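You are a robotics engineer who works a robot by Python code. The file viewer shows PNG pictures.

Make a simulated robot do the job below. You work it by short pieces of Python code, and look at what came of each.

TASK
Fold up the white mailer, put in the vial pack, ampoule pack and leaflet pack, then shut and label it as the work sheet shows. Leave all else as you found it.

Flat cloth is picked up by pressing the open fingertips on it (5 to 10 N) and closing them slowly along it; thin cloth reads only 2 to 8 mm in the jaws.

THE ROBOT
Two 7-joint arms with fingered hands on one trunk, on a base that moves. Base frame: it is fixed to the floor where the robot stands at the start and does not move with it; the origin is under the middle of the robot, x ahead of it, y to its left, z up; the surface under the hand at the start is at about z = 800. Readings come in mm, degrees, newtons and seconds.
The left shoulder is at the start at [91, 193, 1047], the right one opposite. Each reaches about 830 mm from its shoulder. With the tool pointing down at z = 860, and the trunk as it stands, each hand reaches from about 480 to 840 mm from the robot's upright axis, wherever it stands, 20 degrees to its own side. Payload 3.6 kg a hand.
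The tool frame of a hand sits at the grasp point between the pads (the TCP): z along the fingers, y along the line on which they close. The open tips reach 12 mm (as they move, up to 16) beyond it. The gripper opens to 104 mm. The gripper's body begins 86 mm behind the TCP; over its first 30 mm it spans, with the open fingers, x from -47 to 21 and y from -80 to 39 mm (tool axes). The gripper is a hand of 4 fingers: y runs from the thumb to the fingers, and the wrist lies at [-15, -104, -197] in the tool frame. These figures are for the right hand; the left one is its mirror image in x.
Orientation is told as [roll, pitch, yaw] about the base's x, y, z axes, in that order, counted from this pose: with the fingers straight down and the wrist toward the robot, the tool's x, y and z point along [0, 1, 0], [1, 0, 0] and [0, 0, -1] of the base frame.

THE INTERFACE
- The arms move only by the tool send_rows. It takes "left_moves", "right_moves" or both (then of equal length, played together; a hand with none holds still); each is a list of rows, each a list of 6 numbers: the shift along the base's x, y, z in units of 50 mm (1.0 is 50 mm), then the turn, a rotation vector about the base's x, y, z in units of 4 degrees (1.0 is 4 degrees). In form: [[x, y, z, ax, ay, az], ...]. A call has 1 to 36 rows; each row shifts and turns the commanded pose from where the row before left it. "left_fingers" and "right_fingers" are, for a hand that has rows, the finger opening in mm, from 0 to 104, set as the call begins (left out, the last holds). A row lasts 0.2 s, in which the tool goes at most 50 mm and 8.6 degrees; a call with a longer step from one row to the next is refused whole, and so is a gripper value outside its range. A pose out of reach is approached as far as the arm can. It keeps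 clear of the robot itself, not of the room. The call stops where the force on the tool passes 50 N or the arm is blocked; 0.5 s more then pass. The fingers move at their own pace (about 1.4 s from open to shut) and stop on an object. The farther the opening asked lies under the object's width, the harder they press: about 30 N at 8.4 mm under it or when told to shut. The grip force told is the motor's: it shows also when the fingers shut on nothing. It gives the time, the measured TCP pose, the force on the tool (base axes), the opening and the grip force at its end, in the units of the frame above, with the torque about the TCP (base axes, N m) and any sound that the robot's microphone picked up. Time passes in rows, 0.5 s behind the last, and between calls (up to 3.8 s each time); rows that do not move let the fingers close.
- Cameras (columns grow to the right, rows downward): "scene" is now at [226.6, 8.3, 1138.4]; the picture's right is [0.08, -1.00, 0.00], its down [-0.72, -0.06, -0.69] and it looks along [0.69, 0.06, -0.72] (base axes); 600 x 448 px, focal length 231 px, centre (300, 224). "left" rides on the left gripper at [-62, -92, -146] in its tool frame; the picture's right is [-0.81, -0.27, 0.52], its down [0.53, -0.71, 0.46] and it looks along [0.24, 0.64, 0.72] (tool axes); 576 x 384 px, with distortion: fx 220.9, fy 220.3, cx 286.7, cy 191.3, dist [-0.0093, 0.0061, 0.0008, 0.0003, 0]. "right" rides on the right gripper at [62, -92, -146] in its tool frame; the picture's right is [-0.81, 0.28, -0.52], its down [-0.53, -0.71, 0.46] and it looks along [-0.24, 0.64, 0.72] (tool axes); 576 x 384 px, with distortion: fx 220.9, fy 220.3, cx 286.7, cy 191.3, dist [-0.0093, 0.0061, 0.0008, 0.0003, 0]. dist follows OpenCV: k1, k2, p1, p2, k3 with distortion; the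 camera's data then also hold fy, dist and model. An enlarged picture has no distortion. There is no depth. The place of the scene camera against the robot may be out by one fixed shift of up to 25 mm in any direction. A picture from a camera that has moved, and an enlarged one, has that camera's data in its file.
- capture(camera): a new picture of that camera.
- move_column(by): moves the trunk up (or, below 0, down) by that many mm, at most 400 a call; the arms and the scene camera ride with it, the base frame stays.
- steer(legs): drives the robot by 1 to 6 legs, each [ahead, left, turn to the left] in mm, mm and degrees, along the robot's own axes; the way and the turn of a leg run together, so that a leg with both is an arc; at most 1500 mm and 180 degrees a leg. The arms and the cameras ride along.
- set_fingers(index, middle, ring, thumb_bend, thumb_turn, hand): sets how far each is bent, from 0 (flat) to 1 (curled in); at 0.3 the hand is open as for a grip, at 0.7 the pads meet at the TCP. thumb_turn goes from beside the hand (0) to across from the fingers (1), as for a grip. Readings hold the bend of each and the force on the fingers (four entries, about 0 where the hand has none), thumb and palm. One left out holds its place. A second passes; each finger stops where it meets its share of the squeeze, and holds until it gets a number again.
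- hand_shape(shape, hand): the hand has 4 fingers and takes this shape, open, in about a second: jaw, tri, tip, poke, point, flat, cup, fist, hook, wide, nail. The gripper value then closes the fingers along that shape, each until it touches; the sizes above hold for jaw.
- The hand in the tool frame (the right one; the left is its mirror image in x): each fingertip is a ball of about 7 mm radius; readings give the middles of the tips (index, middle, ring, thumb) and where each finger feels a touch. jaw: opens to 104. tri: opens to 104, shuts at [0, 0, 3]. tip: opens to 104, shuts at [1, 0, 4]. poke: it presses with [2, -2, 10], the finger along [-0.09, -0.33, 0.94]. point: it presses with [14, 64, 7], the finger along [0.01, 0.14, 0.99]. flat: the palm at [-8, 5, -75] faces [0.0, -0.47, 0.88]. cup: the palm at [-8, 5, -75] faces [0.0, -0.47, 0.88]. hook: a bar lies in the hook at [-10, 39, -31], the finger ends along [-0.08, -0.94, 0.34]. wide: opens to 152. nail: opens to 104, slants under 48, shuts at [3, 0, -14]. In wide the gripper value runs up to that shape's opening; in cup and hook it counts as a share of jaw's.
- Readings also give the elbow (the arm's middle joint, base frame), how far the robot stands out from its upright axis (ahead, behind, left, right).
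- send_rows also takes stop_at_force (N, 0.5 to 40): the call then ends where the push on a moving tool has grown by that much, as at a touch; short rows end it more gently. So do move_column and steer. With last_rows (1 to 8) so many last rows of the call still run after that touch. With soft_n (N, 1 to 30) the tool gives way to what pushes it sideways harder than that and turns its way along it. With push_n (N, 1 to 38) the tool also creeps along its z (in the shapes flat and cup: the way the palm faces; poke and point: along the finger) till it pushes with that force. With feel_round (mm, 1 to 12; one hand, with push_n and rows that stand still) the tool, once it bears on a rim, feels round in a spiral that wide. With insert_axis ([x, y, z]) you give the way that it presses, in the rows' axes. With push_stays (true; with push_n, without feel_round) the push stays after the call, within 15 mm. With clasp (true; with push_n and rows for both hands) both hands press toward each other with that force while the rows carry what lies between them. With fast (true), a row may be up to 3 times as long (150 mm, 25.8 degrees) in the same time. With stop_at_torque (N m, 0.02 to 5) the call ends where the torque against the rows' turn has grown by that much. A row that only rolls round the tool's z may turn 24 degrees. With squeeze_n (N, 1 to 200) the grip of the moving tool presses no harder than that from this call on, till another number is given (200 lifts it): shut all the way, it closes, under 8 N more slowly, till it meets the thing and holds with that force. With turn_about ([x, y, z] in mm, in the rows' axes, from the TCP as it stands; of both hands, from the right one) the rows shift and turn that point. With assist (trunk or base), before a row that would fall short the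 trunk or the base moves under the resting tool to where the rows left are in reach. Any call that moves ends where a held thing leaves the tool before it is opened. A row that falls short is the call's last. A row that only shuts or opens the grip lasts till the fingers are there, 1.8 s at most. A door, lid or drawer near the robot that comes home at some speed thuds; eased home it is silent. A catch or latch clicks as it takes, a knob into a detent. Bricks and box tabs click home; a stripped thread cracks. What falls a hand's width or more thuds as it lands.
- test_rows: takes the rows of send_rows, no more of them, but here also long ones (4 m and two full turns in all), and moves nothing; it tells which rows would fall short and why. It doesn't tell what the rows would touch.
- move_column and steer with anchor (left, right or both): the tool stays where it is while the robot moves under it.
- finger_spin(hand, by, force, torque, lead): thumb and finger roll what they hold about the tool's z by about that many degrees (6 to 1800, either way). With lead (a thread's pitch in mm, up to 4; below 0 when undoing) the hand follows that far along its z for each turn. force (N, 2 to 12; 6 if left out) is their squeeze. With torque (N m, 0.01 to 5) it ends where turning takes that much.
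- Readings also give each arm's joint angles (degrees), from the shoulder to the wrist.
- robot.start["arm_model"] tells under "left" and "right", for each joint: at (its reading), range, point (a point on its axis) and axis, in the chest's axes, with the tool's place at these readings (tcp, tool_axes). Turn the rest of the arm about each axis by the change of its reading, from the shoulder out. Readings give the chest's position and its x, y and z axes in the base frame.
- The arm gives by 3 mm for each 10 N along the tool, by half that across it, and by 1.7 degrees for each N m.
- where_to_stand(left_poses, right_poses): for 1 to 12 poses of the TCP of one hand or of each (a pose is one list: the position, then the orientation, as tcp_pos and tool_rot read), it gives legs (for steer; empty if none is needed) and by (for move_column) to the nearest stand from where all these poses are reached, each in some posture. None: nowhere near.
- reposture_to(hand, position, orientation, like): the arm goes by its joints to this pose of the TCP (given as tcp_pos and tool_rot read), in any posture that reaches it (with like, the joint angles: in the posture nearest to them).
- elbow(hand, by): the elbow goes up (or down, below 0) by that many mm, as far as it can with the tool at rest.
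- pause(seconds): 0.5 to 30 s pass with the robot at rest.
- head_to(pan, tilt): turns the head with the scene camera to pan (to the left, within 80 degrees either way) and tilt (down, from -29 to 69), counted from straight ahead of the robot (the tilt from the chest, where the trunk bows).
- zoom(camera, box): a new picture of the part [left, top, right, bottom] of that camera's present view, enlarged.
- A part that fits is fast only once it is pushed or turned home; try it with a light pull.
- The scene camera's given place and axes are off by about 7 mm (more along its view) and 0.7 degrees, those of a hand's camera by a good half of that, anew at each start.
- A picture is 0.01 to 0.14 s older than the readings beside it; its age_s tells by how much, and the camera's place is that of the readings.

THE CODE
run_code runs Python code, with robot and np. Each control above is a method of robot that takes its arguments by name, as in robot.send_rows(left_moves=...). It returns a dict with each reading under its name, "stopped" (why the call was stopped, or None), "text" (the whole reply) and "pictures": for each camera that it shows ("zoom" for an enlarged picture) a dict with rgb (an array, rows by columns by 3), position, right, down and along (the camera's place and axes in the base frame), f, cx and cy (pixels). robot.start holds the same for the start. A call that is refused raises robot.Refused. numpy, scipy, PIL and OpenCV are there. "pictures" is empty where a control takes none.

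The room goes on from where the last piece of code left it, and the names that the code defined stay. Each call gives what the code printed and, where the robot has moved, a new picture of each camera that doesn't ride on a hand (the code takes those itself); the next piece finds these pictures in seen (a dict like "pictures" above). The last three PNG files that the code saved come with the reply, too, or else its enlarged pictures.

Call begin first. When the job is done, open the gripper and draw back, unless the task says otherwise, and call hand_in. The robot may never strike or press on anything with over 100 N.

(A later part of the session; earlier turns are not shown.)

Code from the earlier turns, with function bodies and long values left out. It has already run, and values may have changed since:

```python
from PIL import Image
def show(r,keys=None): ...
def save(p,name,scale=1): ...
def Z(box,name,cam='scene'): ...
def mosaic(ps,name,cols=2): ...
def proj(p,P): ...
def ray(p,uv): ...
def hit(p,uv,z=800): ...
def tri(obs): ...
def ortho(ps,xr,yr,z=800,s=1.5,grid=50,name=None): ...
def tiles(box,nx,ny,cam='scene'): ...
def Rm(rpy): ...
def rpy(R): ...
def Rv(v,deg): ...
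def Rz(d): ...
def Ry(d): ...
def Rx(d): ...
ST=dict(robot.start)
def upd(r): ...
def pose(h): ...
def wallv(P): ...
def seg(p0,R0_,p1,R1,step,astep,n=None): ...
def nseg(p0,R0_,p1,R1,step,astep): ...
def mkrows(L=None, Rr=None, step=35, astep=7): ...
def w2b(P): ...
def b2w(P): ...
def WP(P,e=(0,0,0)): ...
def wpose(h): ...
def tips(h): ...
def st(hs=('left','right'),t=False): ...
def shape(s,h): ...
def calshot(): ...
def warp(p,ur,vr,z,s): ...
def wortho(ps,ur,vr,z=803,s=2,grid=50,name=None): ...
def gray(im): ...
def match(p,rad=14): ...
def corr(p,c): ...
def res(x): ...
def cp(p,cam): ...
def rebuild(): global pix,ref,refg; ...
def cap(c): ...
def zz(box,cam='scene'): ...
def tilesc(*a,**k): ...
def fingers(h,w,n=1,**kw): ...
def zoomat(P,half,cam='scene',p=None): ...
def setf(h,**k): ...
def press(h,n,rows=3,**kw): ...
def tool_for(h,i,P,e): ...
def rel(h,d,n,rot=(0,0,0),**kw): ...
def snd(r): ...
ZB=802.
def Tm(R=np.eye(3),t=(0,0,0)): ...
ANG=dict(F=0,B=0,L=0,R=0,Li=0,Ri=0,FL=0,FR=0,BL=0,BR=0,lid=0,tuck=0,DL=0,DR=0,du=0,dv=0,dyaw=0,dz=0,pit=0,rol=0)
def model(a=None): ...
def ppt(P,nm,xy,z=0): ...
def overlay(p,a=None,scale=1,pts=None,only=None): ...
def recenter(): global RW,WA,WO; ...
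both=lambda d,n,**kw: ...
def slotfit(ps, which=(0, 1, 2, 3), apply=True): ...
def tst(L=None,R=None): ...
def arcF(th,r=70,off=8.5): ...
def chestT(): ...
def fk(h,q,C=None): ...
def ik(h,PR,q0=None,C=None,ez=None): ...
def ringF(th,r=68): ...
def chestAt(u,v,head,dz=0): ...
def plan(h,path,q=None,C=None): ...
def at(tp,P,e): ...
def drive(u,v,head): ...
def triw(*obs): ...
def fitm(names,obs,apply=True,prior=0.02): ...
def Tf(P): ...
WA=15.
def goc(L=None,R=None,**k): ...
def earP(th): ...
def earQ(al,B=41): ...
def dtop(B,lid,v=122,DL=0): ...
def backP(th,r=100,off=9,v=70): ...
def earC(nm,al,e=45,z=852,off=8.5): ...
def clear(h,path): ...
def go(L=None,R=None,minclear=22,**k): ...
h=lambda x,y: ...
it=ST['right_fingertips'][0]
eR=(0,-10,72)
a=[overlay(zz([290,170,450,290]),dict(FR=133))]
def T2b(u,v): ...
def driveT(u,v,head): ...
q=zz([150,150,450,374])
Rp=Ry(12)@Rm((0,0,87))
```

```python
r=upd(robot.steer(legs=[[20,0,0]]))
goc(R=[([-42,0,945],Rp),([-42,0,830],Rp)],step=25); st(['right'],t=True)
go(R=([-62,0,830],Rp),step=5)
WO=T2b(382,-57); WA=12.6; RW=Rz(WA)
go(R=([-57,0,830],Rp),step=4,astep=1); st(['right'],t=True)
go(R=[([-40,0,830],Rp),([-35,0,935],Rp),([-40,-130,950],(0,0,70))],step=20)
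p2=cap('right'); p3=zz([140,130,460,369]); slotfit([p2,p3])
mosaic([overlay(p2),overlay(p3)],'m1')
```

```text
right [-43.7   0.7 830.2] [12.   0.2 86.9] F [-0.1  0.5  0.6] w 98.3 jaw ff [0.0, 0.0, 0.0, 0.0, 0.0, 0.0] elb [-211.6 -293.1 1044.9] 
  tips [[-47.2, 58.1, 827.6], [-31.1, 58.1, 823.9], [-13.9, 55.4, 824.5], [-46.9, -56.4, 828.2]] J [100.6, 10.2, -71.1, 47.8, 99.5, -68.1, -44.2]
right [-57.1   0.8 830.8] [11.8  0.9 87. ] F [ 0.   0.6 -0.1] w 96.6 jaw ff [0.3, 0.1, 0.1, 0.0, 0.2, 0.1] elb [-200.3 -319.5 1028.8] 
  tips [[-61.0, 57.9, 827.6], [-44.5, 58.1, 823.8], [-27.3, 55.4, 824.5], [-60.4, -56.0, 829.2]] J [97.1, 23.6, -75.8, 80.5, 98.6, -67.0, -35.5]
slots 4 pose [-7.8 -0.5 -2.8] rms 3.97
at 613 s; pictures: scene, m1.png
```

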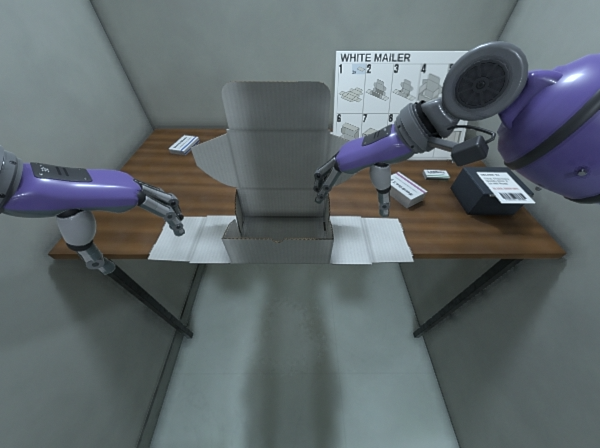

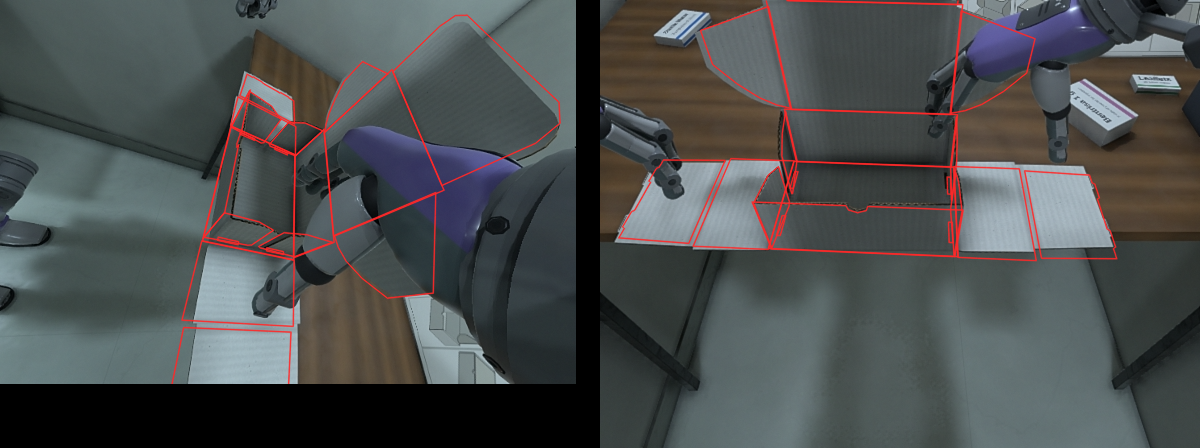

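```python
ANG.update(du=0,dv=0,dyaw=0)
fitm(['du','dv','dyaw'],[(p3,(15,243),'Li',(85,63.5)),(p3,(511,247),'Ri',(85,-63.5)),(p3,(433,252),'R',(88,-70.5)),(p3,(93,249),'L',(88,70.5)),(p3,(414,162),'R',(88,70.5)),(p3,(482,166),'Ri',(85,63.5)),(p2,(194,323),'R',(88,-70.5)),(p2,(299,323),'R',(88,70.5))]); recenter(); print(Tf(WO))
print('edge in W',[b2w(hit(p3,uv,800.5)).round(0) for uv in[(5,232),(560,232)]])
def flatT(h):
    shape('poke',h); upd(robot.pause(seconds=0.6))
    for i in range(4):
        setf(h,index=0.03,middle=0.05,ring=0.05); upd(robot.pause(seconds=0.5))
        if max(ST[h+'_bend'][:3])<0.07: break
    print(ST[h+'_fingertips'])
flatT('left'); it=ST['left_fingertips'][0]
def sideP(sv,th,r=70,off=9,u=-30):
    t=np.radians(th); return np.array([u,sv*(109+r*np.cos(t)+off*np.sin(t)),ZB+r*np.sin(t)-off*np.cos(t)])
for e in [(0,8,-15)]:
    plan('left',[at(it,[-100,175,830],e),at(it,[-95,175,788],e),at(it,[-70,175,790],e),at(it,sideP(1,45),e),at(it,sideP(1,88),e)])
print(b2w(list(ST['robot x, y, heading'][:2])+[0]))
```

```text
{'du': -3.5, 'dv': 2.1, 'dyaw': -0.5} res mm [1.  1.7 1.7 1.1 0.4 1.  2.6 2.8]
frame [381.6  25.    0. ] 12.14
[378.5 -54.9]
edge in W [array([-47., 310., 801.]), array([ -41., -353.,  801.])]
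[[-10.8, 92.7, -21.8], [10.7, 98.9, -13.1], [32.6, 92.3, -17.7], [-6.2, -3.1, -41.3]]
l [ 19  58  -2 142  44 -80  29] err 0.0 elb [-475.  426.  968.] wr [-258.  244. 1031.] wall 370
l [ 17  55  -7 137  38 -75  26] err 0.0 elb [-484.  415.  953.] wr [-253.  244.  989.] wall 358
l [ 24  53 -10 133  39 -77  24] err 0.0 elb [-462.  407.  943.] wr [-228.  244.  991.] wall 351
l [ 41  50 -14 130  45 -88  25] err 0.0 elb [-403.  396.  941.] wr [-188.  234. 1046.] wall 340
l [ 50  43 -20 134  43 -98  30] err 0.0 elb [-364.  369.  929.] wr [-188.  190. 1073.] wall 314
[-547.2  -33.     0. ]
at 621 s; pictures: scene
```

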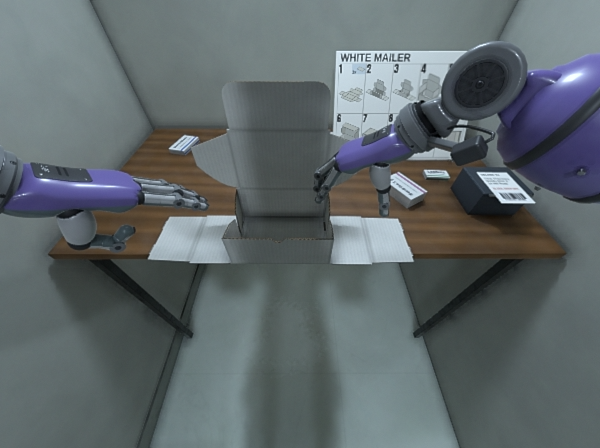

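```python
fingers('right',66,3)
goc(R=[([-3,-42,940],(0,-1,88)),([-3,-42,821],(0,-1,88))],step=25)
press('right',20,8,push_stays=True); st(['right'],t=True)
e=(0,8,-15)
go(L=[at(it,[-70,150,900],e),at(it,[-100,172,822],e),at(it,[-98,172,786],e)],step=20); st(['left'],t=True)
go(L=[at(it,[-71,172,786],e)],step=5,stop_at_force=4); st(['left'],t=True)
go(L=[at(it,[-69,172,805],e),at(it,[-64,172,822],e),at(it,[-40,172,826],e)],step=4,stop_at_force=5); st(['left'],t=True)
mosaic([overlay(zz([120,150,340,314]),dict(L=25)),overlay(cap('left'),dict(L=25))],'m1')
```

```text
right [ -3.1 -40.2 813.8] [-0.2 -0.5 88.1] F [-2.2  0.1 20.4] w 66.3 jaw ff [0.1, 5.9, 0.1, 0.1, 14.3, 0.0] elb [-204.4 -339.7 1027.8] 
  tips [[-7.9, 0.3, 810.6], [9.7, -0.7, 809.6], [26.4, 0.2, 814.4], [-4.9, -83.7, 811.0]] J [95.4, 27.3, -74.1, 78.0, 94.4, -61.5, -47.5]
left [-184.6  208.4  776.7] [  0.2   8.1 -15.1] F [-0.7 -1.  -0.6] w 83.6 fingers ff [0.1, 0.0, 0.1, 0.0, 0.0, 0.0] elb [-459.8  443.9 1002.8] wall 388
  tips [[-95.9, 173.1, 785.2], [-85.5, 192.6, 775.8], [-85.5, 215.3, 781.3], [-183.6, 201.5, 818.0]] J [23.2, 66.2, -19.5, 136.4, 37.5, -66.5, 37.6]
left [-160.8  204.6  777.4] [  0.1   8.1 -15.1] F [-2.4  0.4 -0.6] w 83.1 fingers ff [0.0, 2.2, 0.1, 0.0, 0.0, 0.0] elb [-441.8  434.4  982.6] wall 378
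  tips [[-72.1, 169.4, 785.9], [-61.3, 189.0, 774.9], [-61.7, 211.5, 782.0], [-159.8, 197.8, 818.7]] J [29.9, 62.3, -22.0, 132.4, 39.4, -69.3, 34.0]
left [-126.2  209.1  818.2] [ -0.3   7.8 -14.6] F [ 0.7 -0.8 -0.2] w 83.8 fingers ff [0.0, 0.1, 0.1, 0.1, 0.1, 0.1] elb [-412.3  430.1  983.3] wall 374
  tips [[-37.1, 174.8, 827.3], [-26.6, 194.6, 817.6], [-27.6, 216.3, 824.8], [-125.2, 202.7, 859.6]] J [40.6, 60.4, -21.7, 129.9, 46.8, -76.1, 31.4]
at 635 s; pictures: scene, m1.png
```

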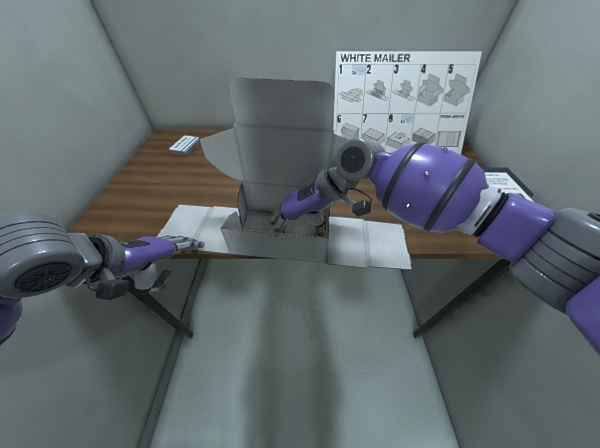

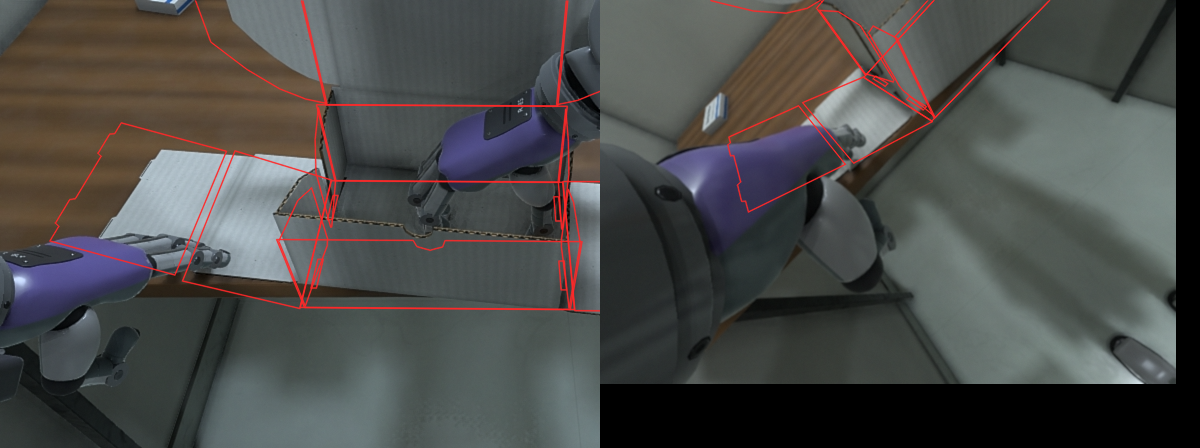

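```python
go(L=[at(it,[-90,175,860],e)],step=20)
go(R=[([0,-40,835],(0,0,88))],step=10)
go(R=[([5,-6,835],(0,0,85))],step=15); fingers('right',98,3)
Rp=Ry(12)@Rm((0,0,87))
goc(R=[([-20,-4,830],Rp)],step=10)
go(R=([-60,-2,830],Rp),step=4)
go(R=[([-30,0,830],Rp),([2,0,830],(0,-1,88)),([2,0,821],(0,-1,88))],step=10)
press('right',24,8,push_stays=True); st(['right'],t=True)
p3=zz([140,130,460,369]); Image.fromarray(overlay(p3,None,1.5)).save('o1.png')
for e in [(0,-28,-15),(0,-28,-30)]:
    plan('left',[at(it,[-105,172,830],e),at(it,[-100,172,786],e),at(it,[-68,172,788],e),at(it,sideP(1,45),e)])
```

```text
right [  3.6   0.6 812.4] [-0.7 -2.  88.2] F [-2.6 -5.8 25.4] w 92.8 jaw ff [0.1, 16.1, 0.0, 0.1, 9.2, 0.1] elb [-195.1 -309.2 1017.9] 
  tips [[-1.0, 57.1, 811.4], [15.4, 55.9, 810.7], [32.7, 56.6, 813.3], [1.5, -58.0, 808.9]] J [95.4, 21.3, -74.2, 73.7, 92.9, -59.6, -46.6]
l [-12  38   5 133  14 -22  18] err 0.0 elb [-616.  355.  939.] wr [-346.  263.  892.] wall 299
l [ -9  35   0 124  12 -16  16] err 0.0 elb [-609.  344.  923.] wr [-341.  263.  848.] wall 287
l [ -2  37  -3 121  14 -19  17] err 0.0 elb [-579.  348.  911.] wr [-309.  263.  850.] wall 292
l [  7  40  -3 127  17 -31  19] err 0.0 elb [-540.  362.  908.] wr [-271.  256.  908.] wall 306
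l [-13  63   2 124  29  -4  17] err 0.0 elb [-548.  440. 1015.] wr [-314.  323.  892.] wall 384
l [ -4  60 -10 115  28   0  15] err 0.0 elb [-537.  431.  991.] wr [-309.  323.  848.] wall 374
l [  7  62 -17 112  29  -1  17] err 0.0 elb [-508.  433.  986.] wr [-277.  323.  850.] wall 377
l [ 15  66 -17 117  34  -9  20] err 0.0 elb [-479.  445. 1004.] wr [-239.  315.  908.] wall 389
at 648 s; pictures: scene, o1.png
```

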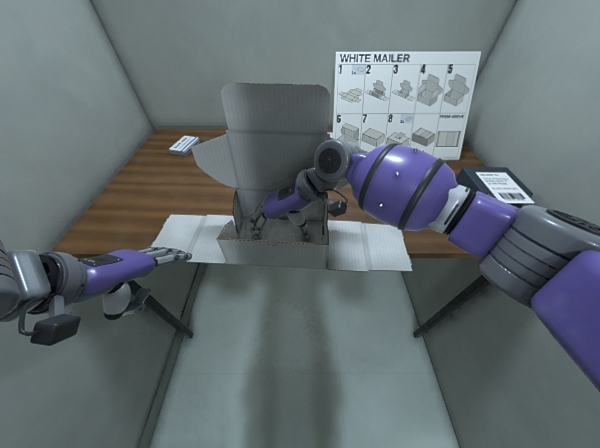

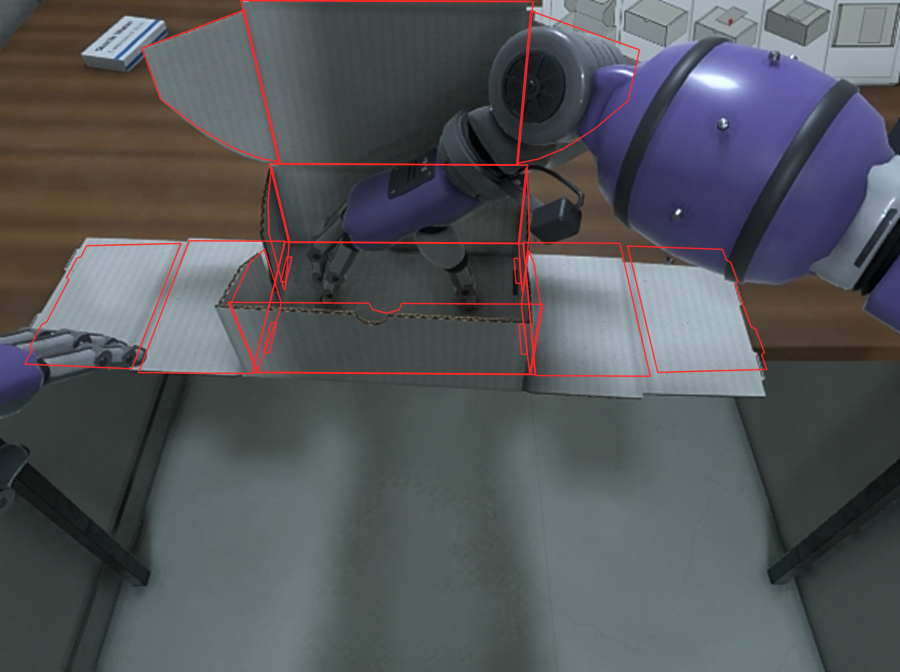

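```python
h=lambda x,y:(x/1.5,y/1.5)
fitm(['du','dv','dyaw'],[(p3,h(86,238),'Li',(85,-63.5)),(p3,h(765,395),'Ri',(85,-63.5)),(p3,h(642,398),'R',(88,-70.5)),(p3,h(138,371),'L',(88,70.5)),(p3,h(189,239),'L',(88,-70.5))]); recenter()
print('edge in W',[b2w(T2b(334-0.0105*(v+57),v)).round(0) for v in(140,-250)])
e=(0,-34,-12)
go(L=[at(it,[-105,176,840],e),at(it,[-100,176,784],e)],step=20); st(['left'],t=True)
go(L=[at(it,[-66,176,786],e)],step=5,stop_at_force=3); st(['left'],t=True)
go(L=[at(it,[-66,176,812],e)],step=4,stop_at_force=4); st(['left'],t=True)
mosaic([overlay(zz([120,150,340,314]),dict(L=15)),overlay(cap('left'),dict(L=15))],'m1')
```

```text
{'du': -7.9, 'dv': 5.0, 'dyaw': -3.0} res mm [2.9 0.2 1.1 7.1 0.2]
frame [372.9  28.2   0. ] 9.14
edge in W [array([-48., 188.,   0.]), array([ -25., -202.,    0.])]
left [-162.4  201.3  714.8] [ -0.1 -34.2 -12. ] F [ 0.1 -0.3  0.2] w 83.6 fingers ff [0.0, 0.0, 0.0, 0.0, 0.0, 0.0] elb [-614.8  306.2  924.5] wall 287
  tips [[-101.6, 177.3, 785.0], [-86.6, 196.2, 780.9], [-92.1, 218.8, 782.4], [-188.9, 200.7, 747.2]] J [-8.5, 35.9, -1.1, 116.6, -5.6, -3.0, 34.0]
STOPPED stopped in row 8 (left hand): the force on the tool changed by as much as was asked; the commanded pose now lies on the row's line, as far along as the tool got
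STOPPED stopped in row 8 (left hand): the force on the tool changed by as much as was asked; the commanded pose now lies on the row's line, as far along as the tool got
left [-130.1  199.3  715.6] [ -0.  -34.3 -12.1] F [-1.8 -0.8 -0.2] w 83.4 fingers ff [0.0, 2.2, 0.1, 0.0, 0.0, 0.1] elb [-587.4  314.3  911.6] wall 293
  tips [[-69.5, 175.2, 785.8], [-54.2, 194.5, 781.6], [-59.9, 216.8, 783.4], [-156.6, 198.7, 748.0]] J [-1.6, 37.4, -4.6, 114.1, -4.3, -5.8, 34.4]
STOPPED stopped in row 5 (left hand): the force on the tool changed by as much as was asked; the commanded pose now lies on the row's line, as far along as the tool got
STOPPED stopped in row 5 (left hand): the force on the tool changed by as much as was asked; the commanded pose now lies on the row's line, as far along as the tool got
left [-131.3  199.7  726.1] [  0.2 -34.2 -12.3] F [-5.7 -0.6 -3.4] w 83.4 fingers ff [0.0, 5.5, 0.0, 0.0, 0.0, 0.0] elb [-588.1  320.   920.3] wall 299
  tips [[-70.7, 175.3, 796.2], [-54.5, 194.5, 796.0], [-61.1, 216.8, 793.8], [-157.8, 199.0, 758.5]] J [-2.3, 38.7, -3.9, 116.5, -3.6, -7.6, 34.8]
at 655 s; pictures: scene, m1.png
```

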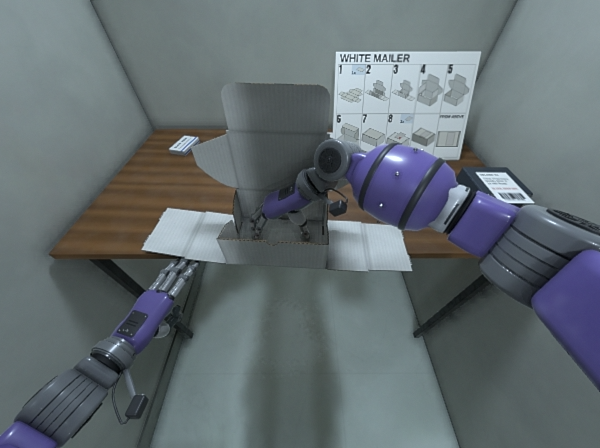

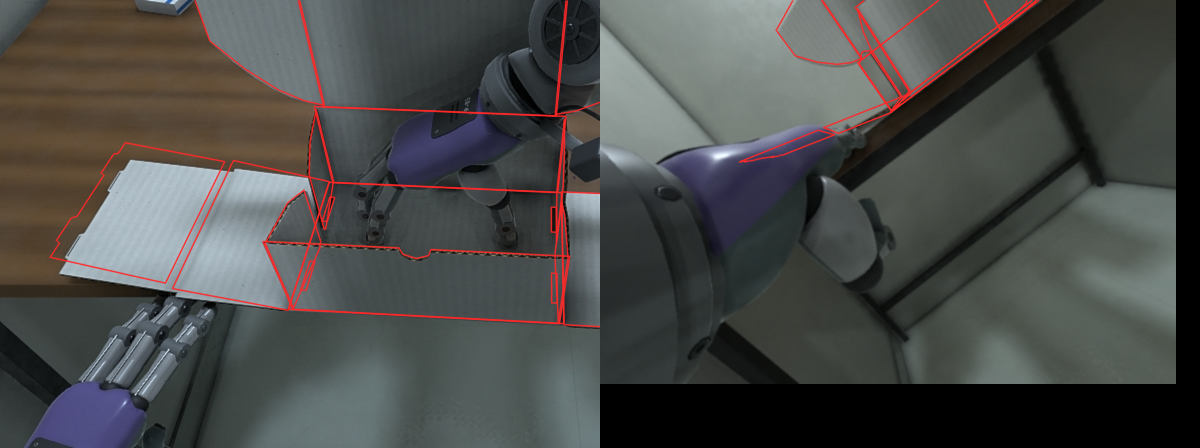

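```python
go(L=[at(it,[-74,175,797],e),at(it,[-73,175,815],e),at(it,[-48,175,820],e)],step=4,stop_at_force=4); st(['left'],t=True)
a=[overlay(zz([120,150,340,314]),dict(L=25))]
if not ST['stopped']:
    go(L=[at(it,sideP(1,t,u=uu),(0,p,-12)) for t,uu,p in((30,-35,-30),(45,-25,-22),(60,-20,-15))],step=4,stop_at_force=4); st(['left'],t=True)
    a.append(overlay(zz([120,150,340,314]),dict(L=60)))
mosaic(a,'m1')
```

```text
left [-106.4  199.4  749.9] [  0.1 -33.3 -11.6] F [-0.6 -0.  -1.9] w 85.1 fingers ff [1.9, 0.0, 0.0, 0.1, 0.1, 0.0] elb [-562.9  336.2  921.2] wall 314
  tips [[-43.2, 176.0, 822.9], [-30.1, 193.7, 815.9], [-35.3, 217.1, 816.6], [-132.4, 198.3, 782.7]] J [2.3, 42.1, -5.5, 119.2, -0.5, -14.6, 35.9]
left [-99.9 178.8 814.3] [ -0.1 -15.1 -11.9] F [-0.5  0.5 -0.9] w 86.7 fingers ff [1.2, 0.1, 0.0, 0.0, 0.0, 0.0] elb [-476.5  398.4  969.4] wall 372
  tips [[-18.6, 144.1, 863.8], [-6.2, 170.3, 852.5], [-11.6, 192.6, 856.9], [-114.7, 175.6, 853.4]] J [22.2, 58.7, -15.4, 133.0, 22.5, -50.6, 37.8]
at 663 s; pictures: scene, m1.png
```

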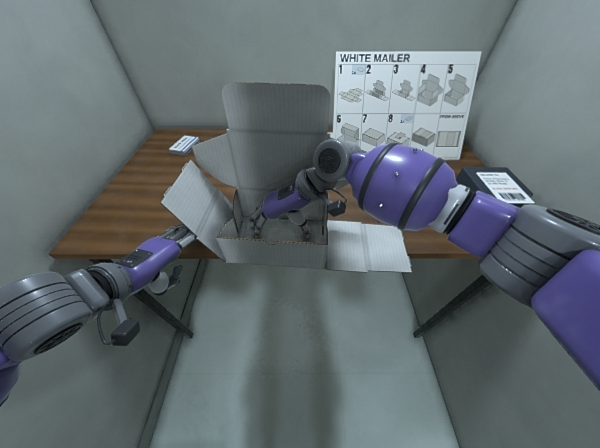

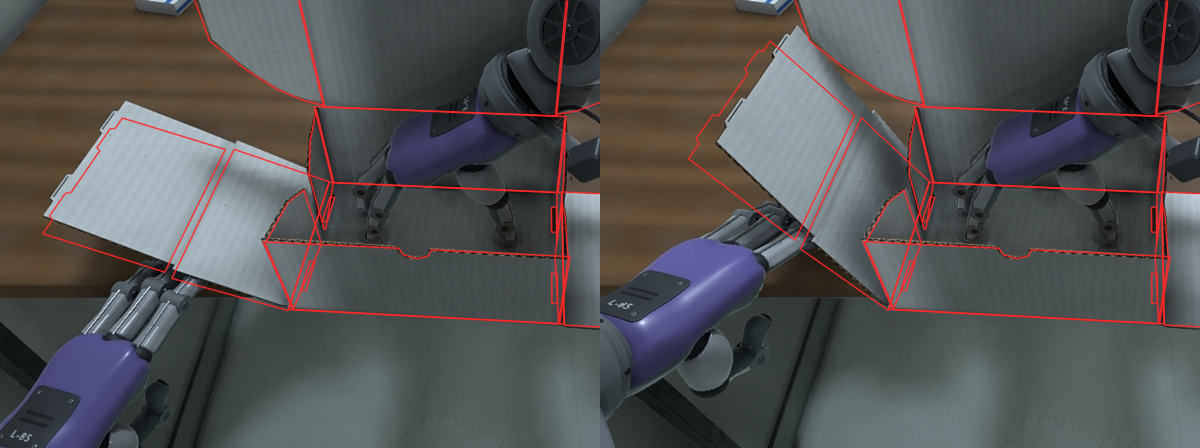

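```python
go(L=[at(it,sideP(1,t,u=-15),(0,-5,-20)) for t in (72,82,90)],step=4,stop_at_force=4); st(['left'],t=True)
a=[overlay(zz([140,100,360,264]),dict(L=90)),overlay(cap('right'),dict(L=90))]
go(L=[at(it,sideP(1,t,u=-20),(0,-8,-15)) for t in (70,50,35)],step=10,hold=3)
a+=[overlay(zz([140,100,360,264]),dict(L=55)),overlay(cap('right'),dict(L=55))]
mosaic(a,'m1')
```

```text
left [-96.6 159.9 840.8] [  0.  -5. -20.] F [ 1.6  0.9 -0.4] w 81.4 fingers ff [1.1, 0.1, 0.0, 0.0, 0.0, 0.1] elb [-424.1  401.   980.4] wall 372
  tips [[-13.5, 128.3, 866.5], [-0.5, 136.0, 864.3], [-1.4, 159.0, 868.1], [-105.0, 156.4, 881.7]] J [42.5, 59.7, -24.5, 131.6, 42.6, -64.2, 27.7]
at 671 s; pictures: scene, m1.png
```

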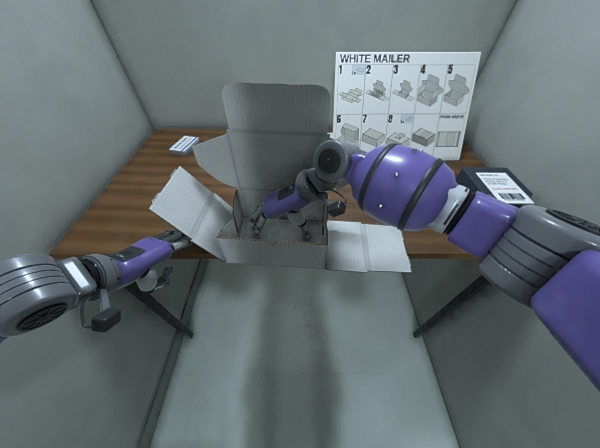

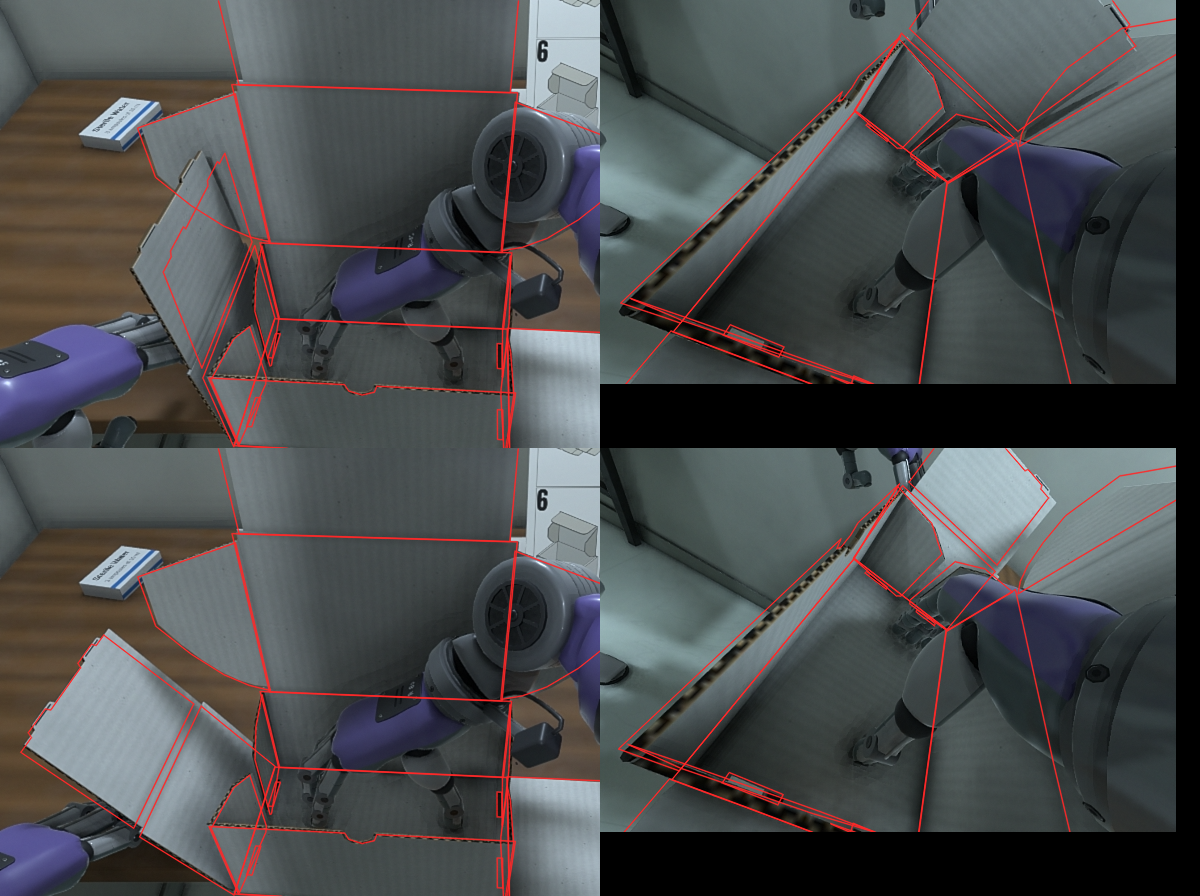

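```python
ANG['L']=56
go(L=[at(it,[-100,185,860],(0,-5,-15)),([-130,230,930],(0,-5,-50))],step=20); st(['left'])
shape('wide','left'); upd(robot.pause(seconds=1))
WT={}
a=[]
for w in (152,130,110,90,70,50,30,12):
    fingers('left',w,4); WT[w]=np.array(ST['left_fingertips']); print(w,ST['left_gripper_width'],ST['left_fingertips'])
    if w in(152,110,70,12): a.append(zoomat([-130,230,960],110))
fingers('left',152,6)
mosaic(a,'m1')
```

```text
Traceback (most recent call last):
  File "code91", line 3, in <module>
    go(L=[at(it,[-100,185,860],(0,-5,-15)),([-130,230,930],(0,-5,-50))],step=20); st(['left'])
    ~~^^^^^^^^^^^^^^^^^^^^^^^^^^^^^^^^^^^^^^^^^^^^^^^^^^^^^^^^^^^^^^^^^^^^^^^^^^
  File "code74", line 15, in go
    if c<minclear and c<clear(h,[wpose(h)])-3: raise RuntimeError('wall clearance %s %.0f'%(h,c))
                                               ^^^^^^^^^^^^^^^^^^^^^^^^^^^^^^^^^^^^^^^^^^^^^^^^^^
RuntimeError: wall clearance left 13
at 671 s; pictures: none, as the robot has not moved
```

```python
go(L=[at(it,[-110,185,860],(0,-5,-15))],step=20)
go(R=[([3,0,850],(0,0,88)),([-10,0,935],(0,0,88)),([-50,-20,940],(0,0,40))],step=25); fingers('right',44,3)
goc(R=[([-69,-8,930],(0,0,0)),([-69,-8,850],(0,0,0))],step=20)
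fingers('right',0,6,squeeze_n=12); st(['right'],t=True)
WO=T2b(374,-120); WA=12.6; RW=Rz(WA)
go(R=([-69,-8,851],(0,0,1)),step=5,astep=1); st(['right'])
fingers('right',50,4,squeeze_n=200)
go(R=[([-69,-8,930],(0,0,0)),([-60,-130,960],(0,0,50))],step=25)
driveT(-190,-135,0)
p2=cap('right'); p3=zz([130,130,470,384]); st()
mosaic([overlay(p2),overlay(p3)],'m1')
```

```text
Traceback (most recent call last):
  File "code92", line 2, in <module>
    go(L=[at(it,[-110,185,860],(0,-5,-15))],step=20)
    ~~^^^^^^^^^^^^^^^^^^^^^^^^^^^^^^^^^^^^^^^^^^^^^^
  File "code74", line 15, in go
    if c<minclear and c<clear(h,[wpose(h)])-3: raise RuntimeError('wall clearance %s %.0f'%(h,c))
                                               ^^^^^^^^^^^^^^^^^^^^^^^^^^^^^^^^^^^^^^^^^^^^^^^^^^
RuntimeError: wall clearance left 14
at 671 s; pictures: none, as the robot has not moved
```

```python
go(R=[([3,0,850],(0,0,88)),([-10,0,935],(0,0,88)),([-30,-20,945],(0,0,40))],step=25); fingers('right',44,3)
r=upd(robot.steer(legs=[[-75,0,0],[0,-55,0]])); print(r['stopped'],Tf(r['robot x, y, heading'])); st(t=True)
go(L=at(it,[-130,150,900],(0,0,-15)))
goc(R=[([-69,-8,930],(0,0,0)),([-69,-8,850],(0,0,0))],step=20)
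p2=cap('right'); Image.fromarray(overlay(p2,None,1.5)).save('o1.png')
```

```text
None [-241.5 -143.8]
left [-174.5  145.5  802. ] [ -0.3  -8.3 -15. ] F [-0.5  0.5  0.1] w 83.9 fingers ff [0.0, 0.0, 0.0, 0.0, 0.0, 0.0] elb [-534.1  357.  1003.7] wall 333
  tips [[-89.9, 111.6, 836.1], [-78.0, 131.2, 829.3], [-81.2, 153.5, 834.3], [-184.8, 142.1, 842.5]] J [27.4, 66.1, -19.3, 127.9, 35.3, -48.1, 33.0]
right [-104.9  -78.9  930.8] [ 0.7  0.6 40.5] F [ 0.4 -0.1 -0.3] w 42.8 jaw ff [0.0, 0.0, 0.1, 0.0, 0.0, 0.0] elb [-241.7 -433.  1083. ] 
  tips [[-87.5, -56.3, 927.0], [-75.3, -68.2, 926.1], [-63.6, -80.8, 929.3], [-127.9, -98.1, 928.3]] J [106.7, 31.8, -76.1, 112.2, 58.4, -72.3, 42.4]
at 684 s; pictures: scene, o1.png
```

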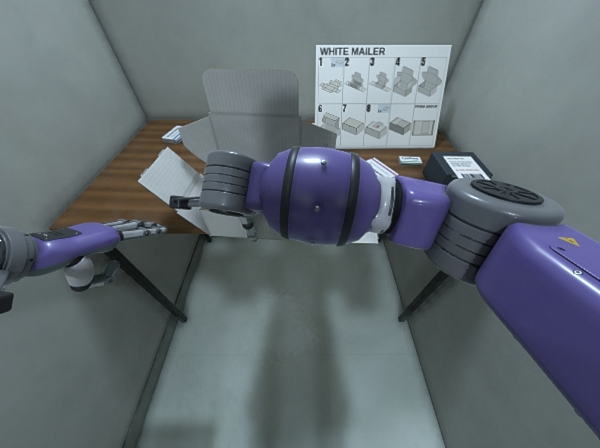

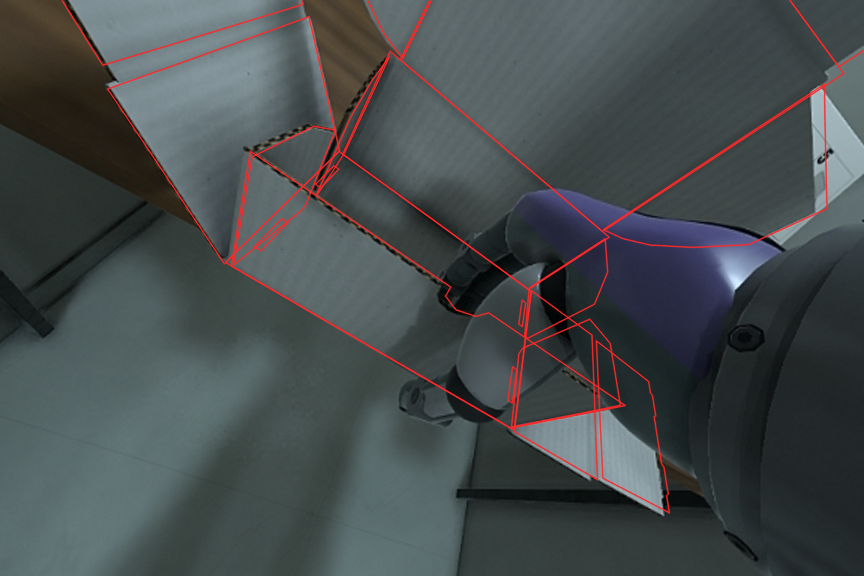

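```python
fingers('right',0,6,squeeze_n=12); st(['right'],t=True)
WO=T2b(376,-120); WA=12.6; RW=Rz(WA)
go(R=([-69,-8,851],(0,0,0)),step=5,astep=1); st(['right'])
fingers('right',50,4,squeeze_n=200)
go(R=[([-69,-8,930],(0,0,0)),([-60,-130,960],(0,0,50))],step=25)
p2=cap('right'); p3=zz([150,120,450,344]); st()
mosaic([overlay(p2),overlay(p3)],'m1')
```

```text
right [-68.1  -9.5 851.6] [-0.   0.2  0.1] F [ 0.4 -0.5  0.3] w 0.7 jaw ff [5.9, 2.1, 1.6, 0.1, 9.7, 0.0] elb [-226.5 -311.  1042.6] 
  tips [[-63.3, -3.6, 847.2], [-63.3, -21.0, 848.5], [-62.7, -36.3, 851.6], [-76.5, -9.0, 849.4]] J [101.8, 8.0, -85.1, 91.3, 35.2, -89.0, 84.4]
right [-69.9  -8.2 851. ] [-0.1 -0.1 -0. ] F [-0.2  0.7 -0.1] w 0.1 jaw ff [6.1, 2.4, 1.7, 0.0, 9.9, 0.0] elb [-258.5 -297.4 1046.1] 
left [-210.5  268.8  877.8] [  0.    0.2 -18.3] F [-0.7 -0.  -0.2] w 84.0 fingers ff [0.0, 0.0, 0.1, 0.0, 0.1, 0.1] elb [-506.6  480.5 1196.7] wall 355
right [ -58.6 -128.1  961.1] [ 0.1 -0.5 50.4] F [ 0.4  0.2 -1.3] w 47.8 jaw ff [0.0, 0.1, 0.0, 0.1, 0.1, 0.0] elb [-315.5 -418.8 1100.4]
at 696 s; pictures: scene, m1.png
```

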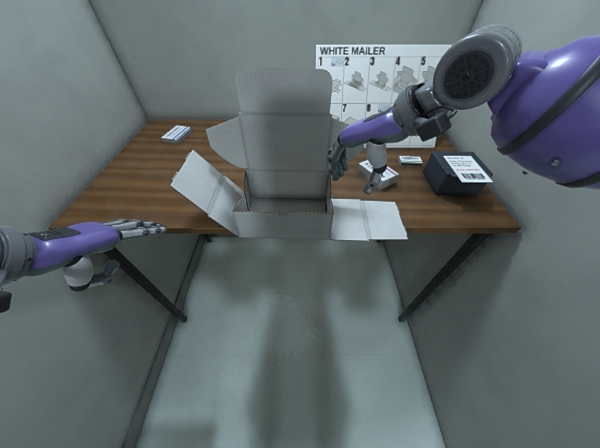

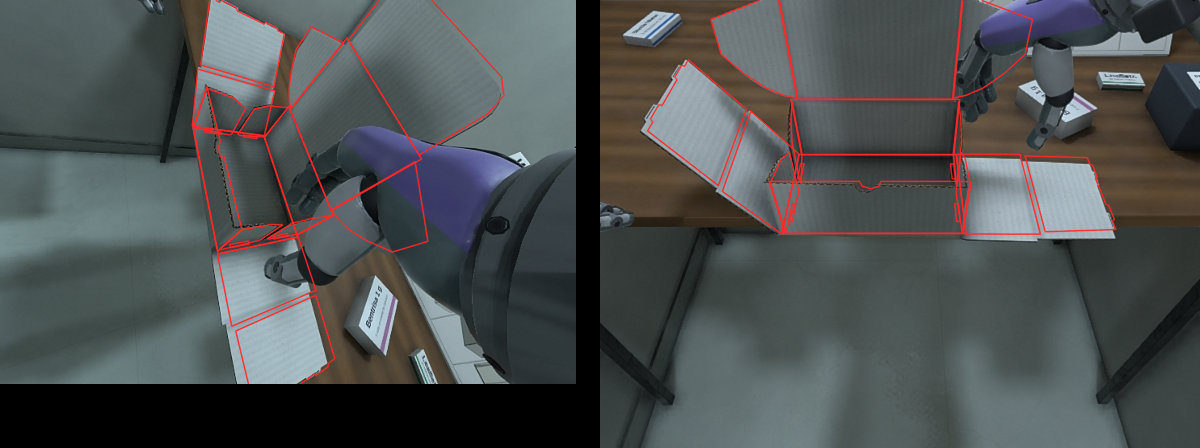

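```python
fitm(['du','dv','dyaw','L'],[(p3,(514,240),'Ri',(85,-63.5)),(p3,(437,241),'R',(88,-70.5)),(p3,(420,157),'R',(88,70.5)),(p3,(488,163),'Ri',(85,63.5)),(p3,(86,59),'Li',(85,-63.5)),(p3,(41,131),'Li',(85,63.5)),(p2,(226,325),'R',(88,-70.5)),(p3,(181,235),'floor',(-69.5,109))]); recenter(); print(Tf(WO))
go(L=([-150,200,920],(0,0,-70)),step=25); st(['left'],t=True)
shape('wide','left'); upd(robot.pause(seconds=1))
WT={}
a=[]
for w in (152,130,110,90,70,50,30,12):
    fingers('left',w,4); WT[w]=np.array(ST['left_fingertips']); print(w,ST['left_gripper_width'],ST['left_fingertips'])
    if w in(152,110,70,12): a.append(zoomat([-150,200,950],90))
fingers('left',152,6)
mosaic([x['rgb'][::2,::2] for x in a],'m1',4)
```

```text
{'du': -3.7, 'dv': 3.1, 'dyaw': -1.4, 'L': 55.3} res mm [4.1 1.6 1.9 0.3 1.3 0.9 2.3 4.1]
frame [388.5 -37.    0. ] 11.19
[ 372.3 -116.9]
left [-149.5  200.5  921.6] [ -0.1   0.2 -70.5] F [-0.3  0.2  0.6] w 84.0 fingers ff [0.0, 0.0, 0.0, 0.0, 0.0, 0.0] elb [-407.4  431.8 1216.1] wall 321
  tips [[-128.1, 107.7, 941.9], [-107.3, 108.8, 934.3], [-88.8, 124.5, 940.6], [-156.2, 201.2, 962.9]] J [-21.6, 116.8, 37.5, 108.5, 132.2, -41.9, -54.2]
152 152.1 [[-7.1, 83.2, -14.8], [10.8, 83.9, -14.4], [28.1, 83.6, -16.6], [-0.2, -83.0, -15.7]]
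130 130.6 [[-6.0, 70.8, -5.0], [11.2, 73.0, -4.0], [27.6, 72.5, -7.5], [-0.3, -72.4, -6.0]]
110 109.6 [[-6.4, 61.5, 0.9], [11.8, 62.5, 1.5], [28.2, 62.2, -1.0], [-0.2, -62.4, -0.3]]
90 90.6 [[-5.8, 51.2, 4.2], [11.2, 50.9, 4.6], [26.6, 53.0, -0.1], [-0.2, -52.8, 3.1]]
70 70.2 [[-5.7, 40.7, 4.2], [11.4, 42.5, 4.2], [26.2, 43.7, -0.3], [0.9, -42.7, 3.2]]
50 49.3 [[-5.5, 32.0, 4.7], [10.3, 31.9, 3.8], [28.3, 32.3, -0.2], [0.2, -33.5, 2.7]]
30 31.1 [[-5.3, 21.3, 4.7], [11.3, 22.3, 4.2], [27.9, 22.9, -0.3], [-0.2, -22.9, 3.4]]
12 11.2 [[-5.7, 12.4, 4.8], [10.8, 13.4, 4.5], [27.3, 14.0, -0.4], [0.2, -12.4, 3.0]]
at 716 s; pictures: scene, m1.png
```

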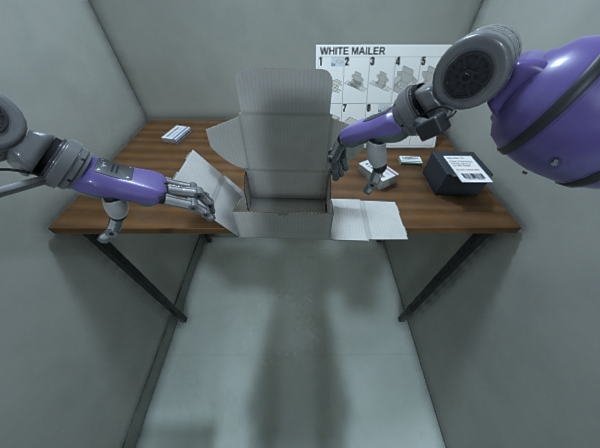

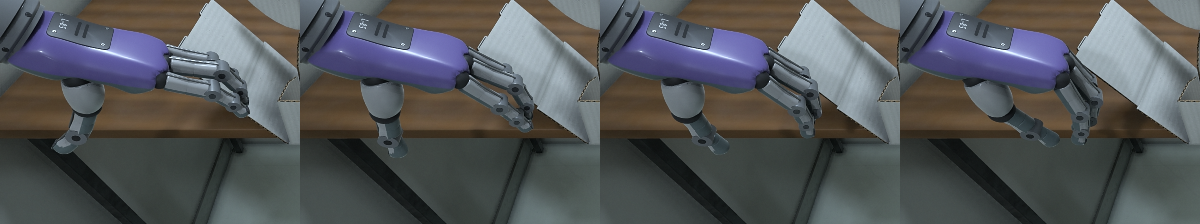

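```python
ws=sorted(WT); 
def wtip(w,i,sv):
    t=np.array([np.interp(w,ws,[WT[k][i][j] for k in ws]) for j in range(3)]); 
    return t if sv>0 else t*[-1,1,1]
def rollpose(sv,L,be,p,w,r=58,u=0):
    s='L' if sv>0 else 'R'
    f=ppt(model({s:L,s+'i':be}),s+'i',(r,0),-8.5); f[0]=u
    P,R=at(wtip(w,1,sv),f,(0,-p,-90*sv)); return (P,R),f,P+R@wtip(w,3,sv)
SCH=[(45,0,35,152),(60,8,35,152),(75,18,35,152),(88,28,35,152),(90,42,35,152),(90,56,37,135),(90,70,40,108),(90,84,40,86),(90,98,35,73),(90,112,28,65),(90,126,20,56),(90,140,12,45),(90,154,5,33),(90,166,0,22),(90,176,0,14)]
for s in SCH:
    PR,f,t=rollpose(1,*s); print(s,f,t)
r=upd(robot.steer(legs=[[65,10,0]],anchor='left')); print(r['stopped'],b2w(list(ST['robot x, y, heading'][:2])+[0])); st(t=True)
plan('left',[rollpose(1,*s)[0] for s in SCH[::3]]); print(clear('left',[rollpose(1,*s)[0] for s in SCH[::3]]))
```

```text
(45, 0, 35, 152) [  0.  222.8 903.8] [-11.  360.3 809.2]
(60, 8, 35, 152) [  0.  185.5 934.6] [-11.  322.9 840. ]
(75, 18, 35, 152) [  0.  137.9 951.8] [-11.  275.4 857.2]
(88, 28, 35, 152) [  0.   92.9 952.2] [-11.  230.4 857.5]
(90, 42, 35, 152) [  0.   74.2 944.9] [-11.  211.6 850.2]
(90, 56, 37, 135) [  0.   62.6 935.2] [-11.4 183.7 846.2]
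(90, 70, 40, 108) [  0.   53.7 923.1] [-11.9 148.9 845.6]
(90, 84, 40, 86) [  0.   47.9 909.3] [-11.2 125.4 846.1]
(90, 98, 35, 73) [  0.   45.5 894.6] [-10.6 118.2 845. ]
(90, 112, 28, 65) [  0.   46.7 879.8] [-10.4 118.  843. ]
(90, 126, 20, 56) [  0.   51.3 865.7] [-10.2 118.7 842.3]
(90, 140, 12, 45) [  0.   59.1 853.3] [-10.5 118.3 841.7]
(90, 154, 5, 33) [  0.   69.6 843.1] [-11.3 117.7 839.7]
(90, 166, 0, 22) [  0.   80.3 836.6] [-11.1 116.8 837.7]
(90, 176, 0, 14) [  0.  90. 833.] [-10.7 117.9 834.4]
None [-550.7  -21.8    0. ]
left [-150.5  198.8  921. ] [  0.    0.  -70.2] F [ 0.7 -0.1  0.7] w 151.9 wide ff [0.0, 0.0, 0.0, 0.0, 0.0, 0.1] elb [-398.3  466.  1203.2] wall 355
  tips [[-128.5, 119.6, 935.2], [-112.2, 123.9, 934.8], [-95.8, 129.7, 937.6], [-179.2, 277.6, 935.6]] J [-9.9, 107.5, 28.7, 124.1, 119.2, -41.3, -42.0]
right [  10.6 -121.9  961.3] [-0.2 -0.3 51.6] F [-0.6  0.4  0.1] w 47.8 jaw ff [0.0, 0.0, 0.1, 0.0, 0.0, 0.0] elb [-236.8 -417.9 1100.4] 
  tips [[25.4, -92.8, 957.1], [39.4, -103.7, 957.5], [52.4, -113.3, 961.9], [-9.7, -147.5, 958.0]] J [108.4, 47.0, -70.5, 100.1, 83.6, -64.6, 0.3]
l [ -65  125   69   56  163  -78 -111] err 51.4 elb [-282.  414. 1111.] wr [ -14.  448. 1007.] wall 301
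l [ -65  128   76   72  163  -65 -100] err 25.1 elb [-269.  403. 1113.] wr [  -1.  338. 1025.] wall 290
l [-65 131  76  78 163 -56 -97] err 41.7 elb [-259.  393. 1112.] wr [  -5.  287. 1021.] wall 280
l [-65 135  72  76 163 -53 -98] err 9.4 elb [-243.  375. 1108.] wr [   1.  263. 1001.] wall 262
l [-53 142  57  80 149 -46 -82] err 0.0 elb [-221.  348. 1156.] wr [   4.  215. 1032.] wall 235
91.05795802467799
at 718 s; pictures: scene
```

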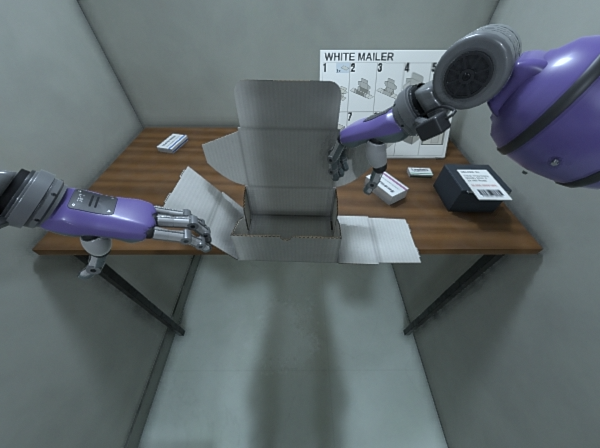

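```python
r=upd(robot.elbow(hand='left',by=-250)); print(r['stopped']); st(['left'],t=True)
plan('left',[rollpose(1,*s)[0] for s in SCH[::3]],q=[40,50,-10,80,95,-70,-70]); print(clear('left',[rollpose(1,*s)[0] for s in SCH[::3]]))
```

```text
None
left [-150.1  198.9  921.1] [ -0.1   0.1 -70.2] F [-0.3 -0.1 -0.3] w 151.9 wide ff [0.1, 0.0, 0.0, 0.0, 0.0, 0.0] elb [-401.4  477.  1141.3] wall 366
  tips [[-128.0, 119.7, 935.2], [-111.8, 124.0, 934.7], [-95.3, 129.8, 937.5], [-178.7, 277.7, 935.8]] J [-49.7, 99.5, 76.5, 124.4, 109.1, -53.9, -34.5]
l [  90   33  -15   18   96 -113 -110] err 0.5 elb [-236.  338. 1022.] wr [  4. 482. 946.] wall 224
l [ 71  29 -10  67 103 -98 -76] err 0.0 elb [-278.  319.  941.] wr [  4. 352. 994.] wall 206
l [ 68  24 -10  70 103 -94 -76] err 0.0 elb [-282.  294.  921.] wr [  3. 309. 969.] wall 181
l [ 69  24 -16  75  94 -91 -70] err 0.0 elb [-277.  292.  924.] wr [  4. 269. 990.] wall 179
l [ 75  25 -27  82  78 -94 -60] err 0.0 elb [-260.  295.  944.] wr [   4.  215. 1032.] wall 181
89.92248756601145
at 720 s; pictures: scene
```

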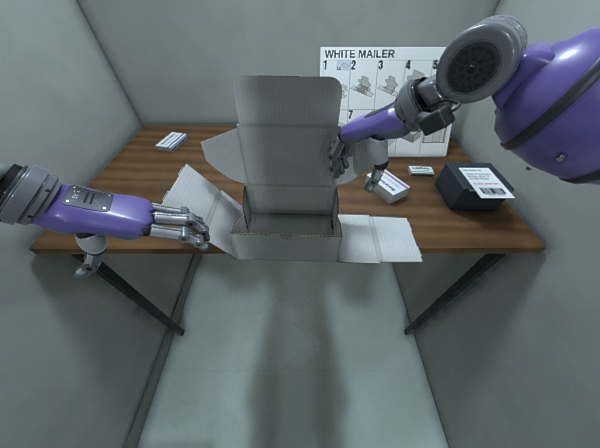

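```python
q0=np.array(ST['left_joint angles']); tgt=([-150,215,930],(0,0,-70))
q1,err,pts=ik('left',WP(*tgt),[35,65,-5,124,80,-70,-10],ez=1000); print(q1,err)
for s in np.linspace(0,1,7):
    E,pts=fk('left',q0+(q1-q0)*s); print(b2w(E[:3,3]),b2w((E@np.r_[28,84,-16,1])[:3]),'wall',round(wallv(pts[3])),round(wallv(.45*pts[3]+.55*pts[5])))
```

```text
[ 51.3  61.2  -6.3 122.9  94.7 -86.2 -30.5] 0.0157389449239725
[-150.5  198.   921.1] [-95.7 128.4 936.9] wall 364 266
[-156.1  250.8  928.9] [-94.9 185.8 939.8] wall 371 289
[-166.1  284.2  931.1] [-99.8 224.1 940.5] wall 374 305
[-173.4  294.8  927.3] [-104.6  237.8  937.6] wall 371 312
[-172.8  283.5  921.9] [-104.8  225.9  934.3] wall 364 307
[-163.9  254.5  921.3] [-100.3  192.6  936.1] wall 351 290
[-150.  215.  930.] [-95.  145.6 946. ] wall 333 262
at 720 s; pictures: none, as the robot has not moved
```

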